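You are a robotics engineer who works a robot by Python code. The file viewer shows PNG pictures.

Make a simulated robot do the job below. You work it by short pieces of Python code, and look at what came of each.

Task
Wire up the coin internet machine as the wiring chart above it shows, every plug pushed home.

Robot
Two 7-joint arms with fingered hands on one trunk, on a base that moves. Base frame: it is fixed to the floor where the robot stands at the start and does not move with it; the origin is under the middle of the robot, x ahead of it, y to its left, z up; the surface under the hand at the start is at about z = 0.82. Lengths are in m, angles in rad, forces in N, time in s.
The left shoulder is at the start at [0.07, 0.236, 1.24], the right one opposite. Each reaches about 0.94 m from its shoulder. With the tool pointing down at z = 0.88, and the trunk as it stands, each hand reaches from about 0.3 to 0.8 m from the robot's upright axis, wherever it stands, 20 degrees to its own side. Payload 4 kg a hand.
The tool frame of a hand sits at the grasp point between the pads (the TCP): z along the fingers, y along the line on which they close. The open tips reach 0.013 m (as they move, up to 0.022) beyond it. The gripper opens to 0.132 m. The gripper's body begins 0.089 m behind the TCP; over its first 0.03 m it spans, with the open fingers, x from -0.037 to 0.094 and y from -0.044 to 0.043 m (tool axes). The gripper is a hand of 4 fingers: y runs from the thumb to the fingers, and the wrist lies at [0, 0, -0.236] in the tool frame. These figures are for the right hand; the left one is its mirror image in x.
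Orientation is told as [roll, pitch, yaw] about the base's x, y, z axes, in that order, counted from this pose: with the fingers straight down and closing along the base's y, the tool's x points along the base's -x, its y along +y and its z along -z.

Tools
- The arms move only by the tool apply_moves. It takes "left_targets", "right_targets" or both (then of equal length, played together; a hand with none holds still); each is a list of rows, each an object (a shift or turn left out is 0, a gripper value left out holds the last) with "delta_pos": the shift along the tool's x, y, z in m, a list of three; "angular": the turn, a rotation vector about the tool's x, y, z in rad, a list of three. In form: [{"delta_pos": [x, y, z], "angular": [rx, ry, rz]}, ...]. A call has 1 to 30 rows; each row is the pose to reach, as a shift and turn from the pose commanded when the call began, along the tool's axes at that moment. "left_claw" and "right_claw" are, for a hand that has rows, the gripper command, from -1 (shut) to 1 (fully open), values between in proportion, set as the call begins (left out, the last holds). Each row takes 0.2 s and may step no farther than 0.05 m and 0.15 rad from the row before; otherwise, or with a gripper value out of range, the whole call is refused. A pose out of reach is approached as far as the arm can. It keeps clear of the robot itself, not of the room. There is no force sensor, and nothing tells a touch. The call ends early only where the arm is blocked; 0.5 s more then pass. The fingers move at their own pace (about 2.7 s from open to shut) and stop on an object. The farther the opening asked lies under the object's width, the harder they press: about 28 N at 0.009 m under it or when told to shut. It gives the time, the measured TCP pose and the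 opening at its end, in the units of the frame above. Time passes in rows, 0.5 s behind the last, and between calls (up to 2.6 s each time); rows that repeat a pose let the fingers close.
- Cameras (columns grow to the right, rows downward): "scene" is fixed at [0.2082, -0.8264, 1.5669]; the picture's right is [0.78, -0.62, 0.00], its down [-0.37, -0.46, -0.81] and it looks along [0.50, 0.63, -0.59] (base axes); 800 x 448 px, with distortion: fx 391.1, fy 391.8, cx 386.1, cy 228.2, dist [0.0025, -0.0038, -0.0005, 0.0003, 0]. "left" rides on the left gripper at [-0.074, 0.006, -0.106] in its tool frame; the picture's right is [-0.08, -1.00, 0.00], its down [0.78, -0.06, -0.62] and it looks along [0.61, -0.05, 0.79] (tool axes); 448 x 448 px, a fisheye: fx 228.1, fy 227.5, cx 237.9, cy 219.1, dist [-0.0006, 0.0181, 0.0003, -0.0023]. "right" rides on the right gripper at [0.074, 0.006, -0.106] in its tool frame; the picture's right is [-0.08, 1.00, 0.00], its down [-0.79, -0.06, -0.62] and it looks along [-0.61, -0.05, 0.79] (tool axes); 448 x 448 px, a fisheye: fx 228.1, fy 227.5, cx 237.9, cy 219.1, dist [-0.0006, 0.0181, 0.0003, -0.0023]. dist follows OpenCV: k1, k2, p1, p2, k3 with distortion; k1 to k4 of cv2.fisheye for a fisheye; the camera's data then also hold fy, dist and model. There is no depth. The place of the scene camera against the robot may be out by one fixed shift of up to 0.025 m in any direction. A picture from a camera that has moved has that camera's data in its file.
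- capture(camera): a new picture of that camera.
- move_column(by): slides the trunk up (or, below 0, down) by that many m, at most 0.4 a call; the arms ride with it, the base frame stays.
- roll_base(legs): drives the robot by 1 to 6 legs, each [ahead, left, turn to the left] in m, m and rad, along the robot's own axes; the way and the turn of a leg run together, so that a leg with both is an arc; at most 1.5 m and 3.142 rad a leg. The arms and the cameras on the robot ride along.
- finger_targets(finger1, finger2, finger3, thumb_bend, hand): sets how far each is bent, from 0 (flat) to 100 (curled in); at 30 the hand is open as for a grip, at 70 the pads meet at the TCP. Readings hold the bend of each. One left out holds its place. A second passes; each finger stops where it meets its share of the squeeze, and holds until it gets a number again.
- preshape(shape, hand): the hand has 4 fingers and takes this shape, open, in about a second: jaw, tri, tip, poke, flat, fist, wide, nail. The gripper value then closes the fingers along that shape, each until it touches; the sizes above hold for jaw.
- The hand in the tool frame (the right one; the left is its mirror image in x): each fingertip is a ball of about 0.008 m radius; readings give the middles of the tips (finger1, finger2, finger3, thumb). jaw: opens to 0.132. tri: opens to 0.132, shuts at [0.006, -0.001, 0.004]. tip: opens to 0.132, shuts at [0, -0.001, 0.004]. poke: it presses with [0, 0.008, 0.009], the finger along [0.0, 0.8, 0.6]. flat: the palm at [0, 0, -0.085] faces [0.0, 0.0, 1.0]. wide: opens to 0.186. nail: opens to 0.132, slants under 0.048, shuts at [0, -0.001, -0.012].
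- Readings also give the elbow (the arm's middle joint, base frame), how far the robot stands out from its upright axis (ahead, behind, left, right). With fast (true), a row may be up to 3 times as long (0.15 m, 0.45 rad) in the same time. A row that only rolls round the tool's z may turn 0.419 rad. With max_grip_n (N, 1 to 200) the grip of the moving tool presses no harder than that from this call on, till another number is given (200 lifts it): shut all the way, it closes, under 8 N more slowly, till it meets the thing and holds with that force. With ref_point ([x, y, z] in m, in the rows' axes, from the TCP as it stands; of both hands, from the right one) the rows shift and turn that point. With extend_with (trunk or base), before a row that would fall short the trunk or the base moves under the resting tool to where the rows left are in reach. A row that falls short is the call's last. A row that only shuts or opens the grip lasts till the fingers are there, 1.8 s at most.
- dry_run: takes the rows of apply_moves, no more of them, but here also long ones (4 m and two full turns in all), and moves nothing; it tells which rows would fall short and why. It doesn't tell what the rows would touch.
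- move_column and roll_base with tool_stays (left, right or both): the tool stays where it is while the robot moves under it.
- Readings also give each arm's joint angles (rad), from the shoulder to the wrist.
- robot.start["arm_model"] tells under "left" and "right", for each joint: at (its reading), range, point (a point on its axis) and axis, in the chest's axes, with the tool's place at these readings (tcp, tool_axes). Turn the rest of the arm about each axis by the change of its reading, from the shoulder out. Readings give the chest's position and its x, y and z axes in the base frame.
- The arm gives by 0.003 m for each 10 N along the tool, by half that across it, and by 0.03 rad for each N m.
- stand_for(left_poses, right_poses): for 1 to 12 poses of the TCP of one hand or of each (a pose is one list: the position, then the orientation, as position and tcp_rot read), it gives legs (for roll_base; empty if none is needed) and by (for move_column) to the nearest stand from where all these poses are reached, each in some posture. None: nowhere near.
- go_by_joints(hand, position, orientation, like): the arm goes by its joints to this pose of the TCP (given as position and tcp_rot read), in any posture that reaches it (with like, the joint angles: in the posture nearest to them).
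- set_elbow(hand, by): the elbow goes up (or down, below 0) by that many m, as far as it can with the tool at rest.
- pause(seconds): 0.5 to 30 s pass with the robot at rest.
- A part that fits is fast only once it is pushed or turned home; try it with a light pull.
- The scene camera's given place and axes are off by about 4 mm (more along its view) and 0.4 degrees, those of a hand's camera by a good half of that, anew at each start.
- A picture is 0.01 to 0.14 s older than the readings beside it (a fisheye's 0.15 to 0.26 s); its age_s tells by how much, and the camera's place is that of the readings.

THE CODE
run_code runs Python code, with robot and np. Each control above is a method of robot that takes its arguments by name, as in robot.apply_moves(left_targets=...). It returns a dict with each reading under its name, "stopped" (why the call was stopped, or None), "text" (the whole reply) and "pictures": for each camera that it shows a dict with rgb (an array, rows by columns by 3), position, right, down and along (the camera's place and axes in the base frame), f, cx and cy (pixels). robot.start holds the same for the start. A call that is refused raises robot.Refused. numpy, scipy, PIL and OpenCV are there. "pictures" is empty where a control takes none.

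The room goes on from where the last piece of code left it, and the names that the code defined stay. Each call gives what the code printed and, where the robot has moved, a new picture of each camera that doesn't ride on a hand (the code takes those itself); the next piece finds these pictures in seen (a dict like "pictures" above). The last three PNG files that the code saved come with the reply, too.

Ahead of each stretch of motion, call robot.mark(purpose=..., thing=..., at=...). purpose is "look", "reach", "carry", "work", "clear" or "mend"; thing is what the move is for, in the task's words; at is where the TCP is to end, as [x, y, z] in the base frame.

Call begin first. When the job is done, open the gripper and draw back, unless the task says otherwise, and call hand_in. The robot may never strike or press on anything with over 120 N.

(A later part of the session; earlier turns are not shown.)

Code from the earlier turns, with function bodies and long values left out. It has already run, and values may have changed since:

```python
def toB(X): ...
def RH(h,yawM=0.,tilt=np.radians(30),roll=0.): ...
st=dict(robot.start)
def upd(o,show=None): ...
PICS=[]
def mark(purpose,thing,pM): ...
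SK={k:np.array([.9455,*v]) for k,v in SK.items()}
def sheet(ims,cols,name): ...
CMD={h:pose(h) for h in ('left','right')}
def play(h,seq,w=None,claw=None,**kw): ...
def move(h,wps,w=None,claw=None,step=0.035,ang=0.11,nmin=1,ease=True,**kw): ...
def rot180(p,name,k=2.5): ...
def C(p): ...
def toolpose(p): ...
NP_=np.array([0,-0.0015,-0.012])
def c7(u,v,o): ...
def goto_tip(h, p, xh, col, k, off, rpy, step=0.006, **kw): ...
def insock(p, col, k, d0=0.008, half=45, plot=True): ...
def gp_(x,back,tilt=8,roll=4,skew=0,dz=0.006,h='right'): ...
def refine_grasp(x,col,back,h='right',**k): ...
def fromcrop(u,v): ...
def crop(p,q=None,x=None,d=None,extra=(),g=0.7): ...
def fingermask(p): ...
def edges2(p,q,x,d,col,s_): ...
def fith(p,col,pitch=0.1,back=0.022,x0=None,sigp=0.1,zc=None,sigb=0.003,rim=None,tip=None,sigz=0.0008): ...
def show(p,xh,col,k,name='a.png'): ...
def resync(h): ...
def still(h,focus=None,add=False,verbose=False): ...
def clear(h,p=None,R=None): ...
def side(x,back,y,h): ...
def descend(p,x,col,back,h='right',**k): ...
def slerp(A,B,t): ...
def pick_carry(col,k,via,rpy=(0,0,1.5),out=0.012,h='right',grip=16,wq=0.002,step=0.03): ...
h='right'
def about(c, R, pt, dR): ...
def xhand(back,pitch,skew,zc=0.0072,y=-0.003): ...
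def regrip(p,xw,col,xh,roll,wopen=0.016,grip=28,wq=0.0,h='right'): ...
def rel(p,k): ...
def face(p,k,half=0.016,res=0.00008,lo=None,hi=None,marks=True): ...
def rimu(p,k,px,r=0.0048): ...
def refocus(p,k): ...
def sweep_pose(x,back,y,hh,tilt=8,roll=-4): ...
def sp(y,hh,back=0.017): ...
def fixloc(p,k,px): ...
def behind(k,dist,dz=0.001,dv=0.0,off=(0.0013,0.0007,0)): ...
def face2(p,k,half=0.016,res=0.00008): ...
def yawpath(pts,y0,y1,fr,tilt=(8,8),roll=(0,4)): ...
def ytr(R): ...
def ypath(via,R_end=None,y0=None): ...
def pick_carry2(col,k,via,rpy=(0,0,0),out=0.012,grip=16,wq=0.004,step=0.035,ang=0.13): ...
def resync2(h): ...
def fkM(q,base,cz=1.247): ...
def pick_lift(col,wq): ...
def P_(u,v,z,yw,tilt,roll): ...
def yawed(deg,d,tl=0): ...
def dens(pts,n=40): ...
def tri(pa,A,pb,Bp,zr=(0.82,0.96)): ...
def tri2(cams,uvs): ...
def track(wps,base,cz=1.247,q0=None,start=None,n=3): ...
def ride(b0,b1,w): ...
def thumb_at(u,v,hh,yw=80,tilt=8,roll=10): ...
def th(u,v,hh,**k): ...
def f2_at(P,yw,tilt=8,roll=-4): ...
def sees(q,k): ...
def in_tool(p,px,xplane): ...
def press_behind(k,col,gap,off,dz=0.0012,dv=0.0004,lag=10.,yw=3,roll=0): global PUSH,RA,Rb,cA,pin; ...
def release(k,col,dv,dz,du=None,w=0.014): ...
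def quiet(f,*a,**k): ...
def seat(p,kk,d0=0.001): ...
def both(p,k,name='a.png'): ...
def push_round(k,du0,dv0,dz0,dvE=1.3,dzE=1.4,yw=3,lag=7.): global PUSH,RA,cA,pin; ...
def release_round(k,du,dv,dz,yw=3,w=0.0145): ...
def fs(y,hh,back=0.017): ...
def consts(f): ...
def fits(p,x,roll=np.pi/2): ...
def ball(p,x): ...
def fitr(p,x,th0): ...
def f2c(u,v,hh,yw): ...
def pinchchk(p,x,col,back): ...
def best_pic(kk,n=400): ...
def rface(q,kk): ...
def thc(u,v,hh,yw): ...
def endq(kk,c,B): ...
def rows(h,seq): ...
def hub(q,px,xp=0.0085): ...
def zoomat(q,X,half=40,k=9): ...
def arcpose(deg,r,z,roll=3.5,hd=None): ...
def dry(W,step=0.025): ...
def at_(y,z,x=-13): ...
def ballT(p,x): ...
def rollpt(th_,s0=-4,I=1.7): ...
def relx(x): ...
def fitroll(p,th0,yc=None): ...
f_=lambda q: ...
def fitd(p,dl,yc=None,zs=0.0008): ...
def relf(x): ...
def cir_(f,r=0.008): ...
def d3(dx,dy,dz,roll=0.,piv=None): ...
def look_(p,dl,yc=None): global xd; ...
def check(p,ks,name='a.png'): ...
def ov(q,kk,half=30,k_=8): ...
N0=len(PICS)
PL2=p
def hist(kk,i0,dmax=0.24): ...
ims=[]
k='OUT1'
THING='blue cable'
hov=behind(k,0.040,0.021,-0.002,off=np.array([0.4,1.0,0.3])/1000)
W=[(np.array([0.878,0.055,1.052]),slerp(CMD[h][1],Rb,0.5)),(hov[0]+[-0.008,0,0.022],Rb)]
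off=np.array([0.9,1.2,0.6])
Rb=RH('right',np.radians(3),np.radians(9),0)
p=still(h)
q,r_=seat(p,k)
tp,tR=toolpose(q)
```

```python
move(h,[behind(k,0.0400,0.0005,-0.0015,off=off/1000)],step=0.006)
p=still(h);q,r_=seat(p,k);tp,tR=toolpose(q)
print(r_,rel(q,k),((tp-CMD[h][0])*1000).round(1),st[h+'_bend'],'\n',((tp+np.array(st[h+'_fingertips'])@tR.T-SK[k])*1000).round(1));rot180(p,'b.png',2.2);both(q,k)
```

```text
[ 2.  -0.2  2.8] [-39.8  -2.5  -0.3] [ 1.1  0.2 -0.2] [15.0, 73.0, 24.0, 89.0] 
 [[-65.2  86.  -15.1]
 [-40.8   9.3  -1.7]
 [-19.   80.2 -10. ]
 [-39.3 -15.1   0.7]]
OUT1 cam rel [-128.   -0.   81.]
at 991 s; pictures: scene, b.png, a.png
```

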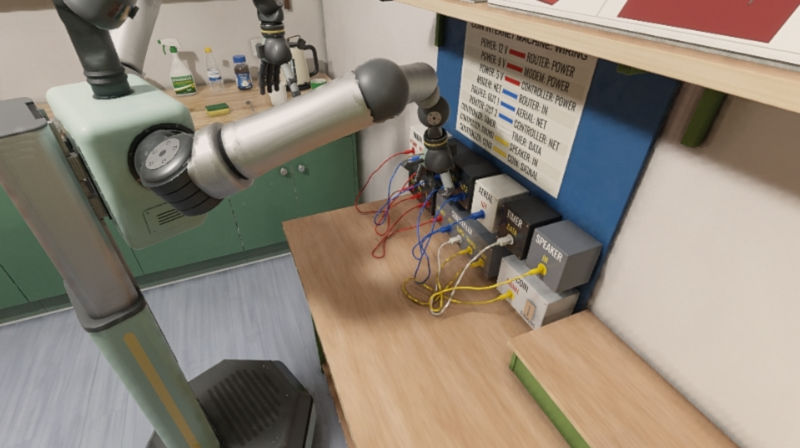

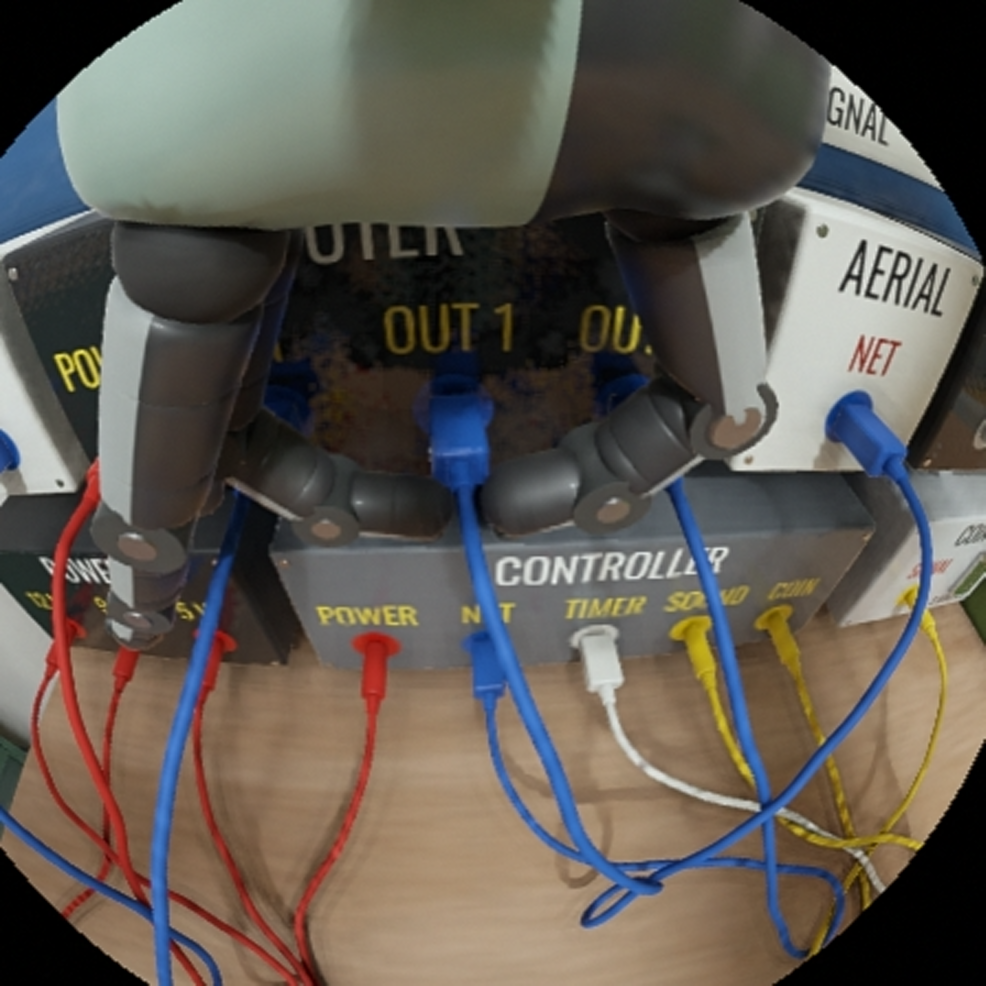

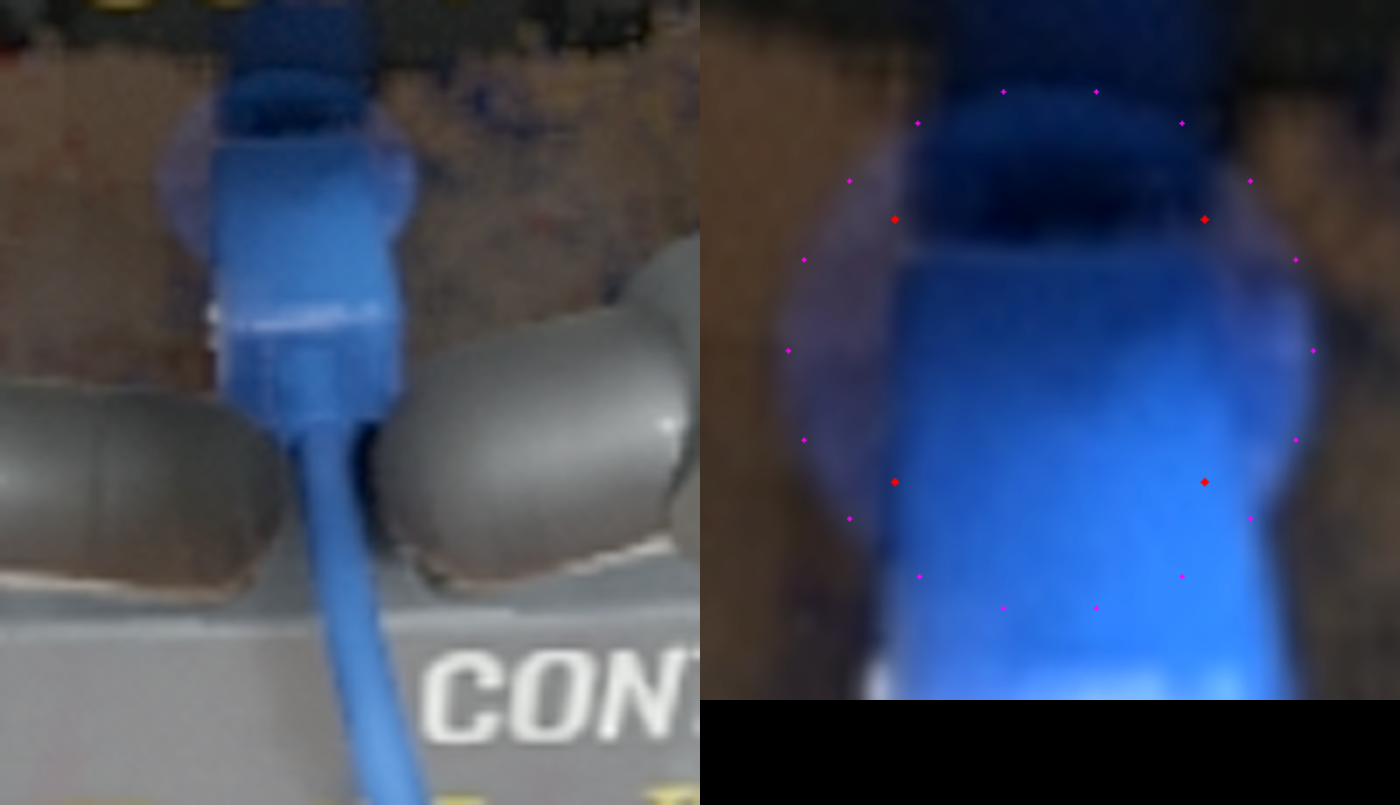

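```python
cA,RA=CMD[h];cA=cA.copy();pin=cA+RA@NP_
mark('work',THING,cA+[0.008,0.002,0])
play(h,[yawed(0,[3,1.0,0.8]),yawed(0,[6.5,1.5,0.9],-0.3),yawed(0,[10,2.2,0.9],-0.8),yawed(0,[13.3,2.0,1.0],-1.3)])
p=still(h);q,r_=seat(p,k);tp,tR=toolpose(q)
print(r_,rel(q,k),((tp-CMD[h][0])*1000).round(1),st[h+'_bend'],'\n',((tp+np.array(st[h+'_fingertips'])@tR.T-SK[k])*1000).round(1));rot180(p,'b.png',2.2);both(q,k)
```

```text
[2.1 2.6 2. ] [-33.8  -0.8   0.6] [-6.3 -0.1 -0.4] [15.0, 73.0, 24.0, 90.0] 
 [[-59.2  87.7 -14.2]
 [-35.   11.2  -0.4]
 [-12.9  81.7 -10.3]
 [-33.3 -13.4   1.6]]
OUT1 cam rel [-120.    2.   84.]
at 993 s; pictures: scene, b.png, a.png
```

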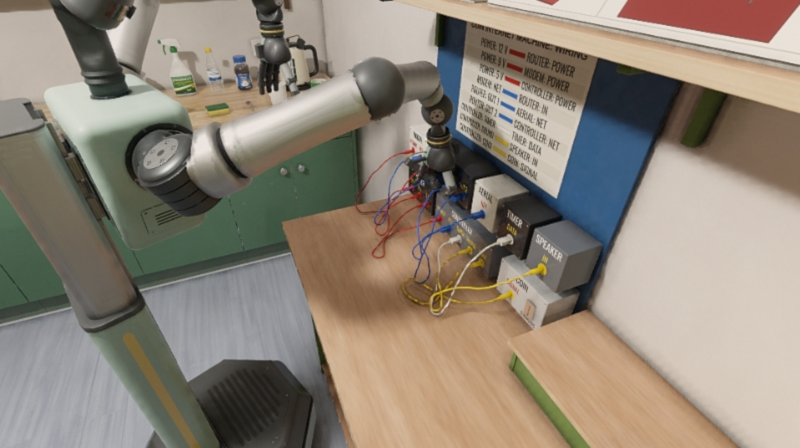

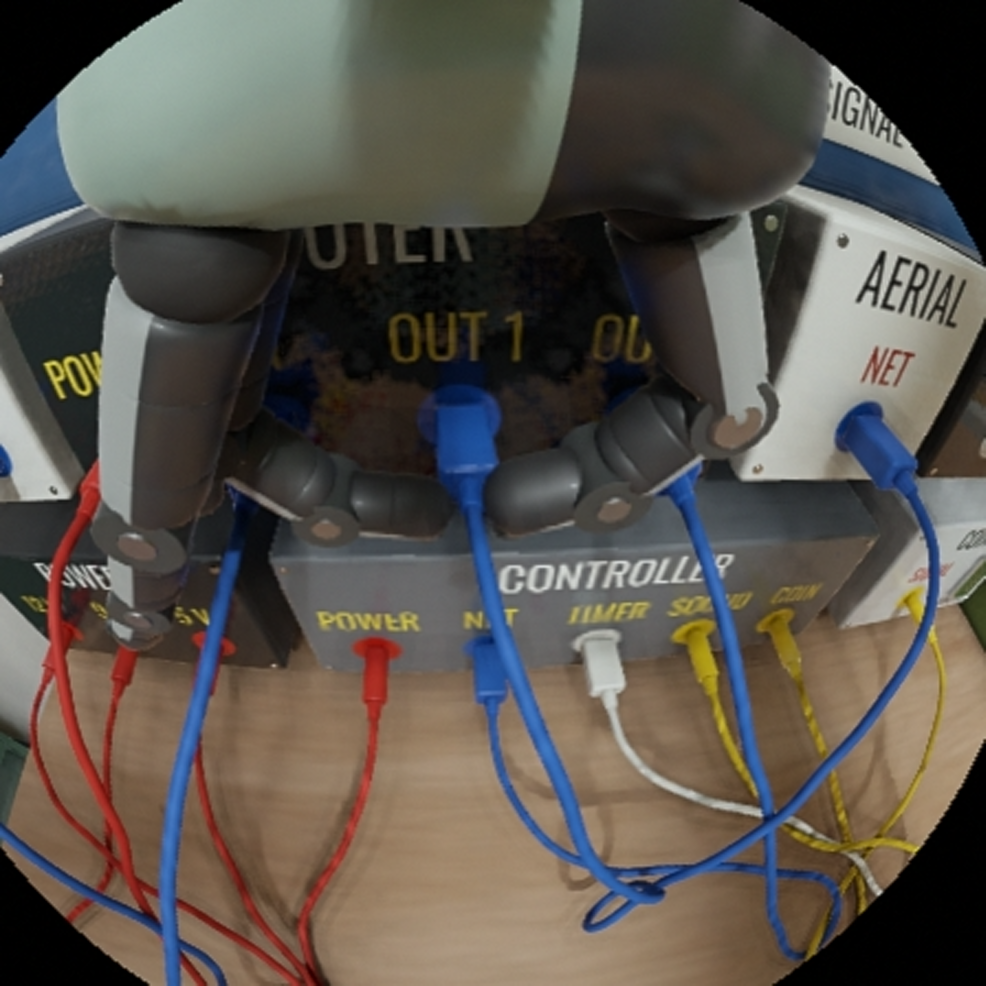

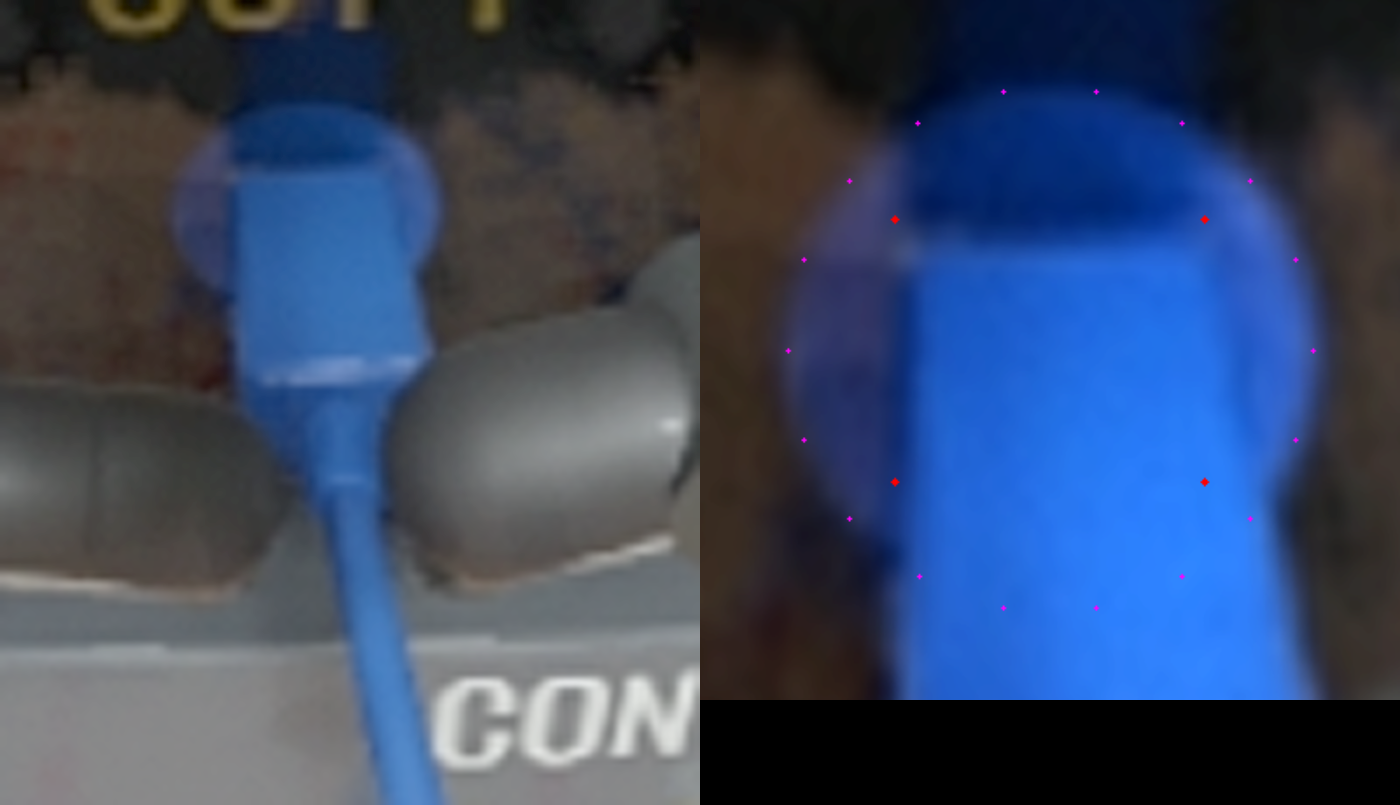

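```python
play(h,[yawed(0,[11,3.6,0.9],-1.0),yawed(0,[11.5,5.0,0.6],-1.0),yawed(0,[13.5,5.2,0.6],-1.3),yawed(0,[14.5,4.4,0.8],-1.6)])
p=still(h);q,r_=seat(p,k);tp,tR=toolpose(q)
print(r_,rel(q,k),((tp-CMD[h][0])*1000).round(1),st[h+'_bend'],'\n',((tp+np.array(st[h+'_fingertips'])@tR.T-SK[k])*1000).round(1));rot180(p,'b.png',2.2);both(q,k)
```

```text
[1.5 0.7 0.3] [-34.6   1.1   0.9] [-8.2 -0.6  0.2] [15.0, 73.0, 24.0, 90.0] 
 [[-59.8  89.7 -13.8]
 [-35.7  13.1  -0. ]
 [-13.5  83.6  -9.9]
 [-34.1 -11.5   1.9]]
OUT1 cam rel [-120.    4.   85.]
at 994 s; pictures: scene, b.png, a.png
```

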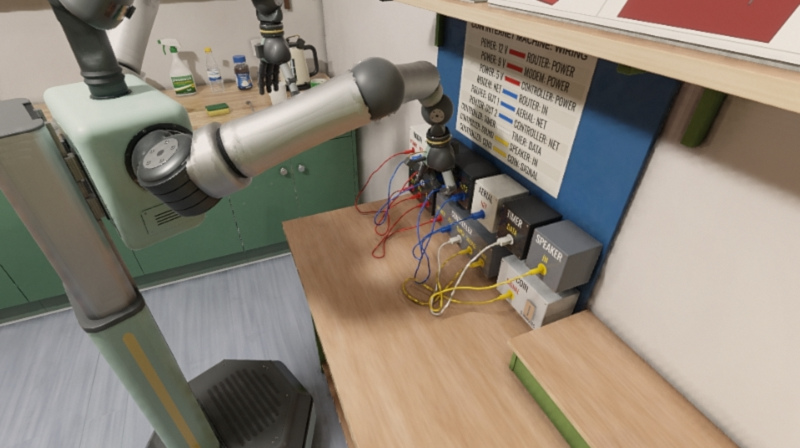

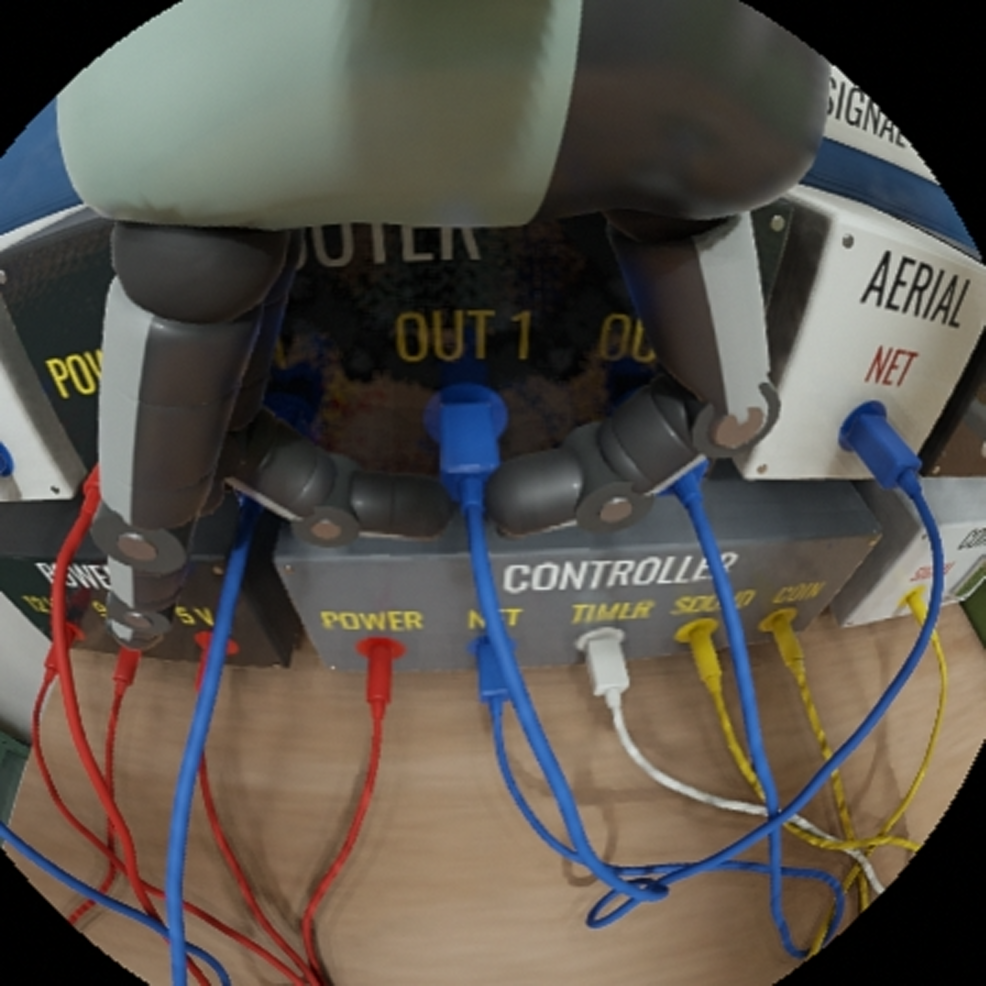

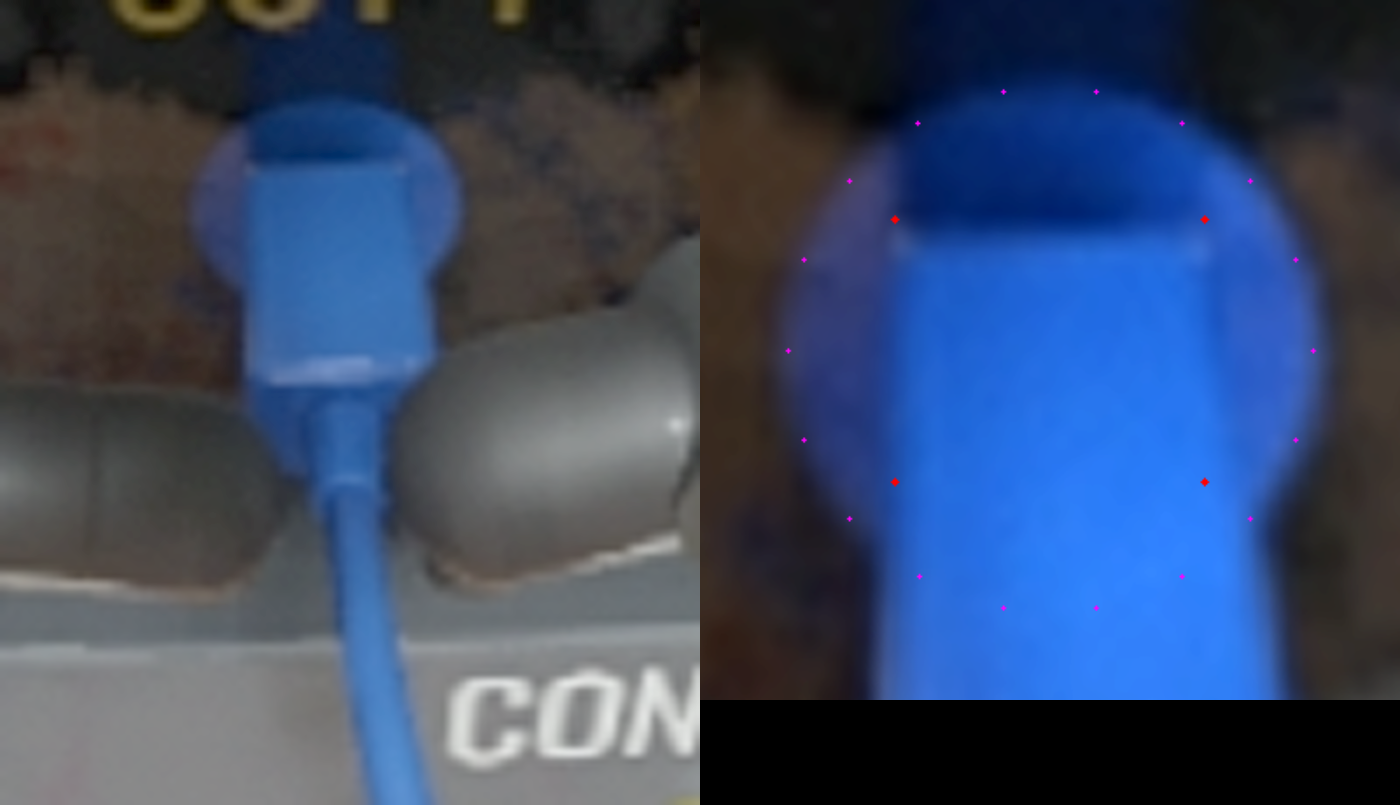

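```python
play(h,[yawed(0,[15.5,4.2,2.4],-1.7),yawed(0,[15.8,5.0,-0.6],-1.8),yawed(0,[15.8,3.6,2.0],-1.8),yawed(0,[15.8,4.4,0.8],-1.8)])
p=still(h);q,r_=seat(p,k);tp,tR=toolpose(q)
print(r_,rel(q,k),((tp-CMD[h][0])*1000).round(1),st[h+'_bend'],'\n',((tp+np.array(st[h+'_fingertips'])@tR.T-SK[k])*1000).round(1));both(q,k)
```

```text
[1.3 1.1 0.4] [-34.    1.1   1. ] [-9.  -0.7  0.2] [15.0, 73.0, 24.0, 90.0] 
 [[-59.8  89.4 -13.8]
 [-35.2  13.    0. ]
 [-13.4  83.6 -10.4]
 [-33.5 -11.5   2. ]]
OUT1 cam rel [-119.    4.   86.]
at 996 s; pictures: scene, a.png
```

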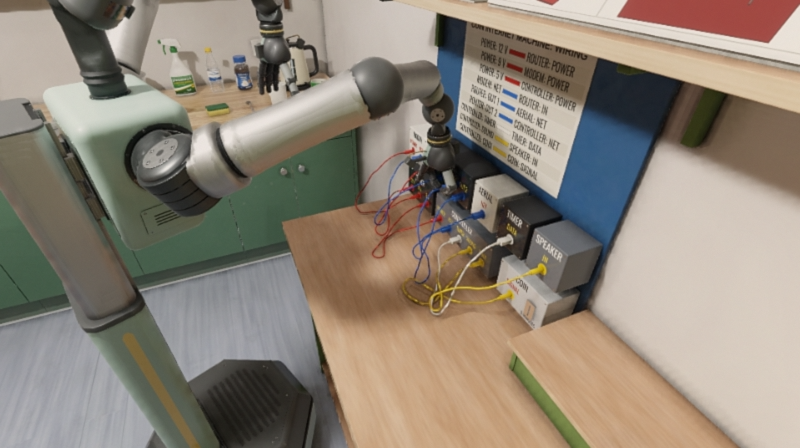

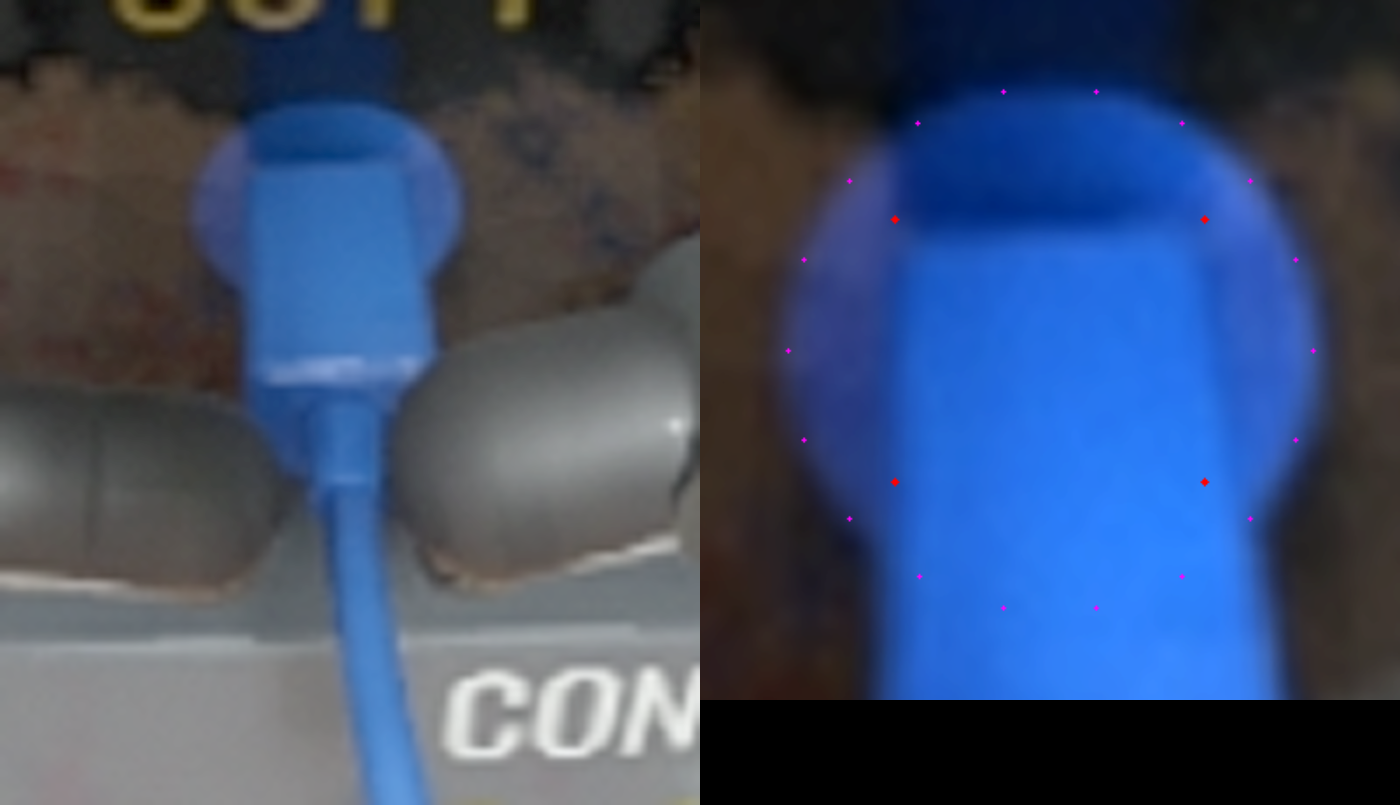

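```python
mark('clear',THING,CMD[h][0]-[0.014,0,0])
play(h,[yawed(0,[10.5,3.4,0.8],-1.0),yawed(0,[5,2.6,0.8],-0.2),yawed(0,[1.5,2.3,0.8],0)])
p=still(h);q,r_=seat(p,k);tp,tR=toolpose(q)
print(r_,rel(q,k),((tp-CMD[h][0])*1000).round(1),st[h+'_bend']);both(q,k)
```

```text
[ 1.4  1.6 -0.6] [-37.6   0.5   0.6] [ 1.8  0.9 -0.2] [15.0, 73.0, 24.0, 90.0]
OUT1 cam rel [-126.    3.   82.]
at 997 s; pictures: scene, a.png
```

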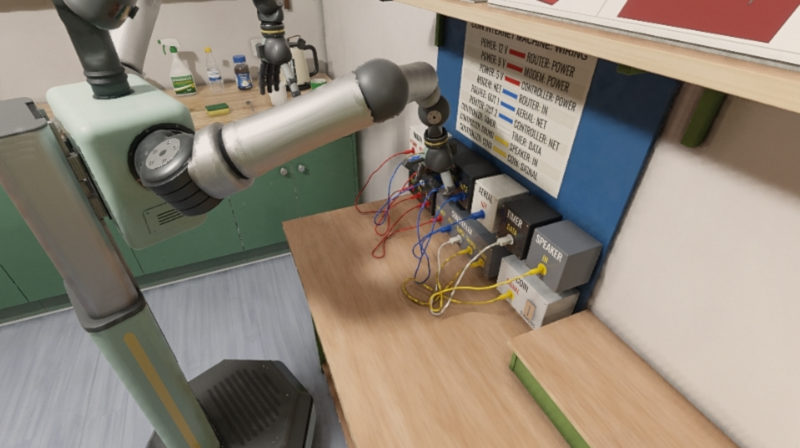

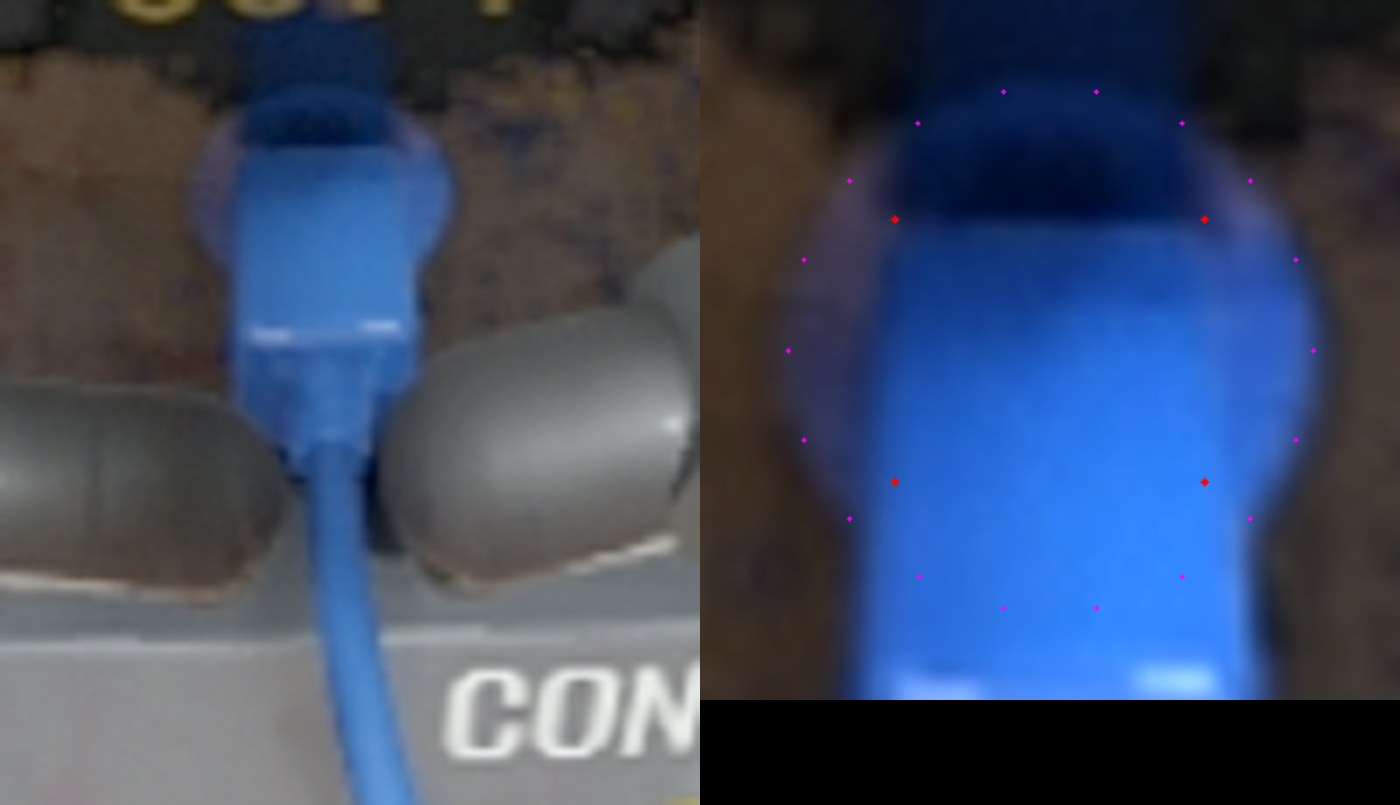

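```python
off=np.array([1.4,0.6,0.0]);c0,Rr=CMD[h];c0=c0.copy();k='OUT2'
hov=behind(k,0.0415,0.021,-0.002,off=off/1000)
W=[(c0+[-0.003,0,0.014],Rr),(c0+[-0.005,-0.004,0.033],Rr),(hov[0]+[-0.002,0.006,0.014],Rb),hov]
assert dry(W,0.014).startswith('every')
mark('reach',THING,behind(k,0.041,0.001,-0.002)[0]);move(h,W,step=0.014)
p=still(h);q,r_=seat(p,k);tp,tR=toolpose(q)
print(r_,rel(q,k),((tp-CMD[h][0])*1000).round(1),st[h+'_bend'],'\n',((tp+np.array(st[h+'_fingertips'])@tR.T-SK[k])*1000).round(1));rot180(p,'b.png',2.2);both(q,k)
```

```text
[1.4 0.5 1.6] [-40.9  -2.7  19.8] [ 1.9 -0.1 -1.2] [15.0, 73.0, 24.0, 90.0] 
 [[-66.5  85.7   4.8]
 [-42.2   9.3  18.9]
 [-20.3  80.1   9.9]
 [-40.4 -15.3  20.7]]
OUT2 cam rel [-129.   -0.  101.]
at 1000 s; pictures: scene, b.png, a.png
```

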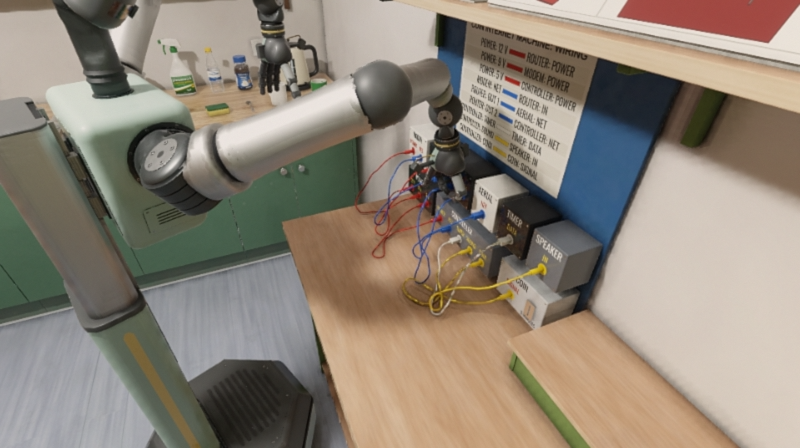

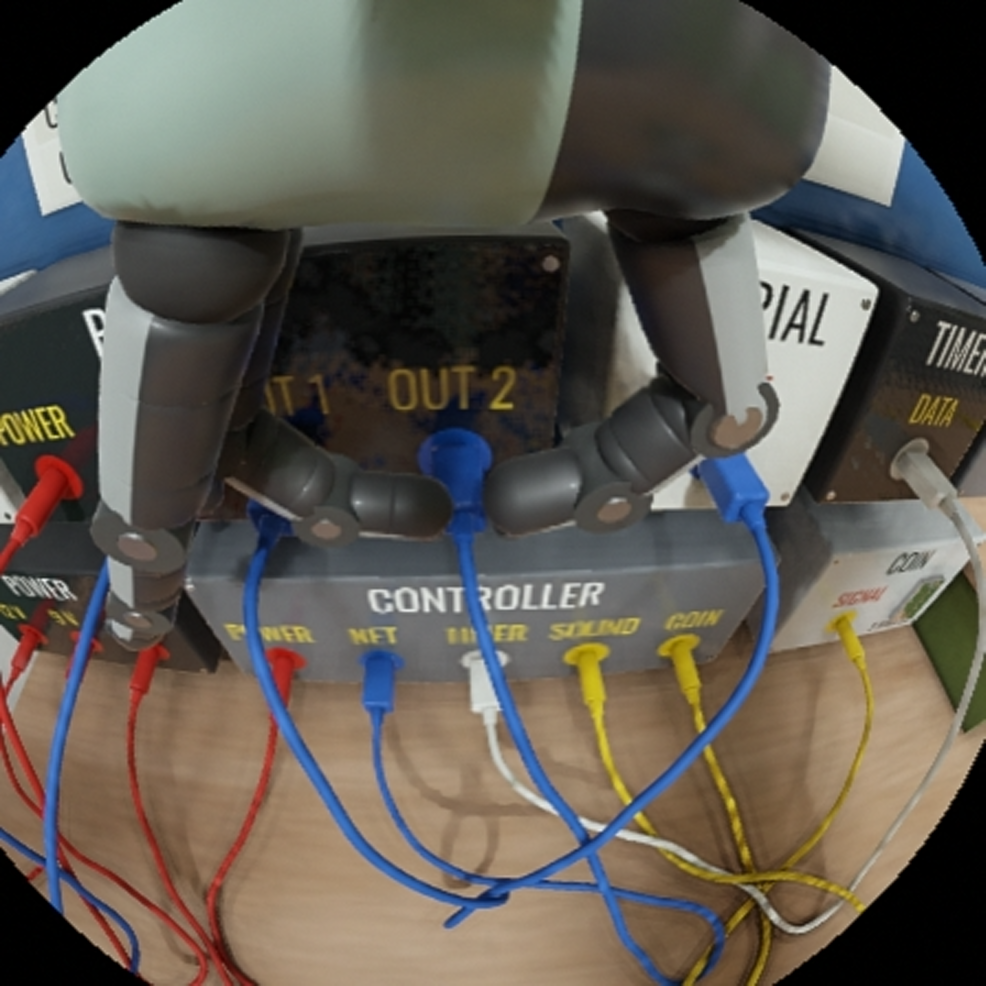

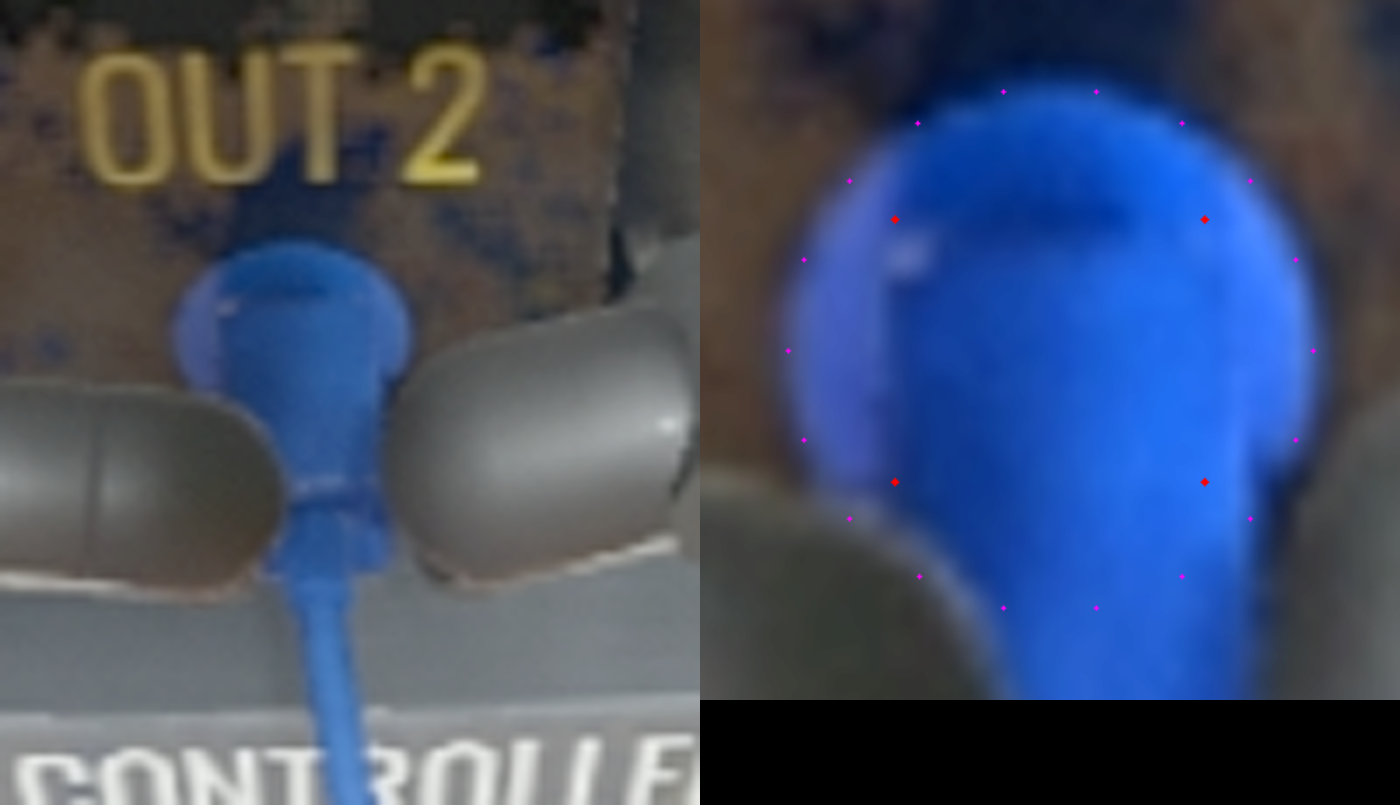

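```python
off=np.array([1.8,0.0,-0.8])
move(h,[behind(k,0.0398,0.0008,-0.0010,off=off/1000)],step=0.007)
cA,RA=CMD[h];cA=cA.copy();pin=cA+RA@NP_
mark('work',THING,cA+[0.007,0.001,0])
play(h,[yawed(0,[3.2,0.3,0]),yawed(0,[7,1.4,0],-0.4),yawed(0,[10.5,2.8,-0.2],-0.9),yawed(0,[13.5,2.9,0.2],-1.3),yawed(0,[15.3,2.0,1.5],-1.7),yawed(0,[15.8,2.8,-1.2],-1.8),yawed(0,[15.8,2.0,0.2],-1.8)])
p=still(h);q,r_=seat(p,k);tp,tR=toolpose(q)
print(r_,rel(q,k),((tp-CMD[h][0])*1000).round(1),st[h+'_bend'],'\n',((tp+np.array(st[h+'_fingertips'])@tR.T-SK[k])*1000).round(1));rot180(p,'b.png',2.2);both(q,k)
```

```text
[2.  1.  1.4] [-34.   -0.3   1.2] [-8.3 -1.3 -0.6] [15.0, 73.0, 24.0, 90.0] 
 [[-59.5  88.2 -13. ]
 [-35.1  11.6   0.3]
 [-13.2  82.2  -9.8]
 [-33.5 -12.9   2.2]]
OUT2 cam rel [-119.    3.   86.]
at 1004 s; pictures: scene, b.png, a.png
```

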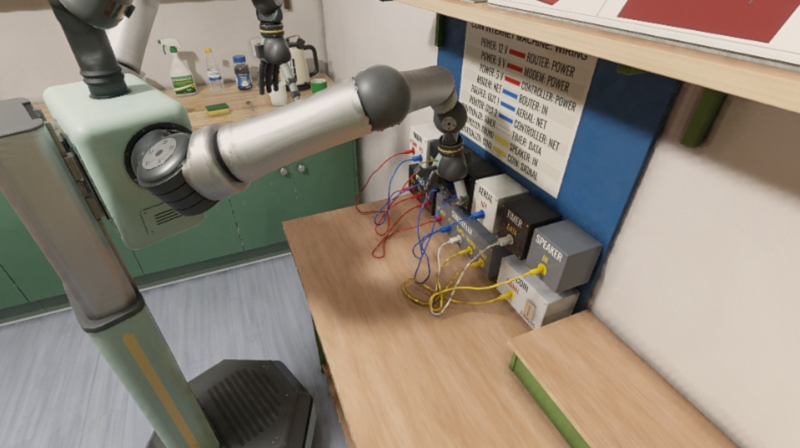

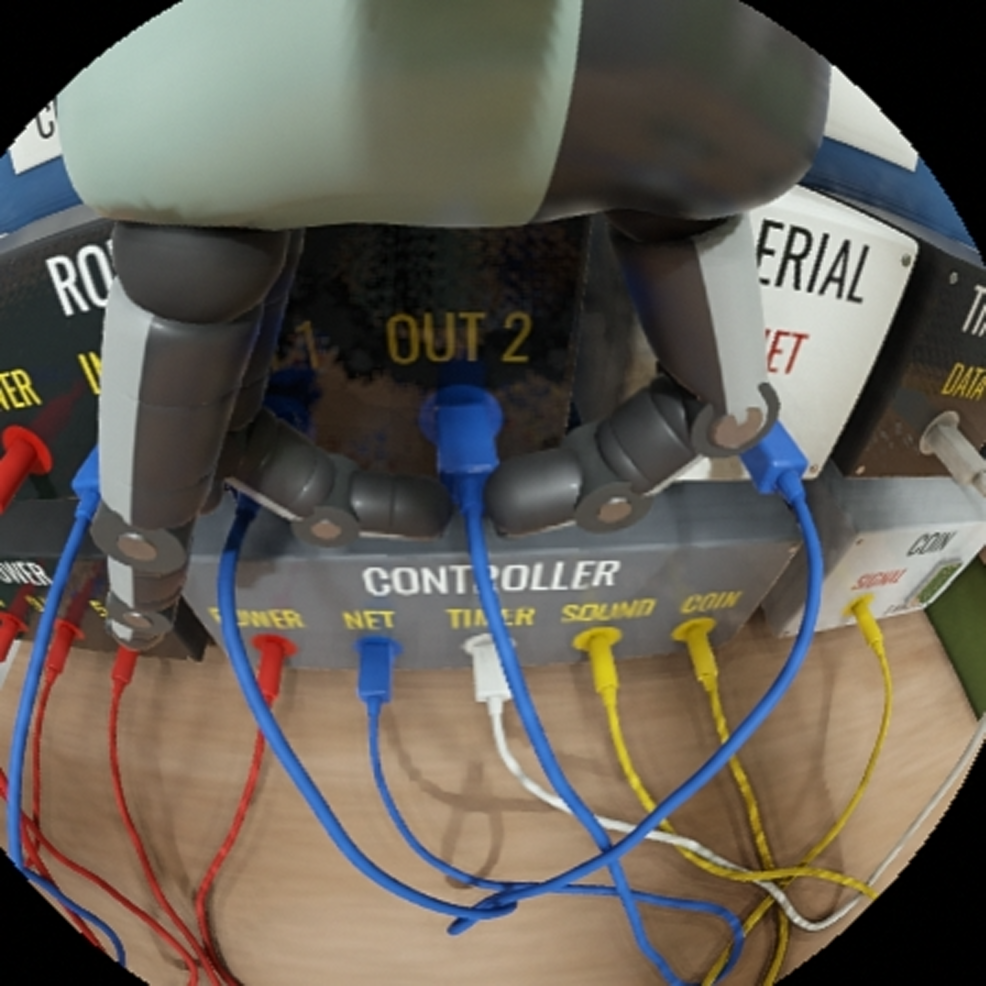

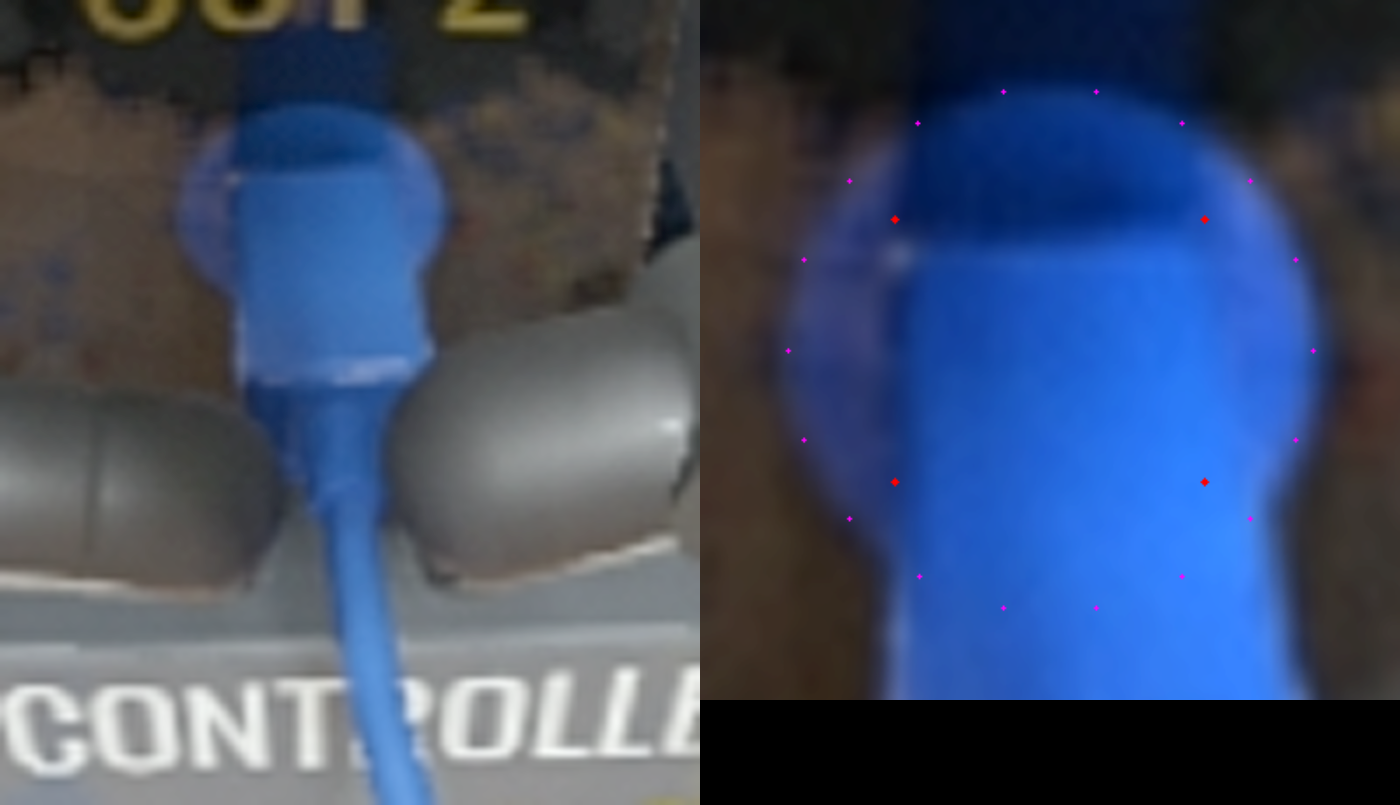

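```python
play(h,[yawed(0,[12,3.8,0.1],-1.1),yawed(0,[12.5,5.0,-0.2],-1.1),yawed(0,[15,5.0,-0.2],-1.6),yawed(0,[15.8,4.0,1.4],-1.8),yawed(0,[15.8,4.8,-1.3],-1.8),yawed(0,[15.8,4.2,0],-1.8)])
p=still(h);q,r_=seat(p,k);tp,tR=toolpose(q)
print(r_,rel(q,k),((tp-CMD[h][0])*1000).round(1));both(q,k,'b.png')
mark('clear',THING,CMD[h][0]-[0.014,0,0])
play(h,[yawed(0,[10.5,3.0,0],-1.0),yawed(0,[5,2.0,0],-0.2),yawed(0,[1.5,1.6,0],0)])
p=still(h);q,r_=seat(p,k);tp,tR=toolpose(q)
print(r_,rel(q,k),((tp-CMD[h][0])*1000).round(1),st[h+'_bend']);both(q,k);PO2=p
```

```text
[1.6 1.5 0.3] [-34.    1.6   0.6] [-8.3 -1.7 -1. ]
OUT2 cam rel [-119.    5.   85.]
[ 1.6  1.6 -0.8] [-39.6   0.6   1.2] [ 0.4  0.  -0.4] [15.0, 73.0, 24.0, 90.0]
OUT2 cam rel [-127.    3.   83.]
at 1007 s; pictures: scene, b.png, a.png
```

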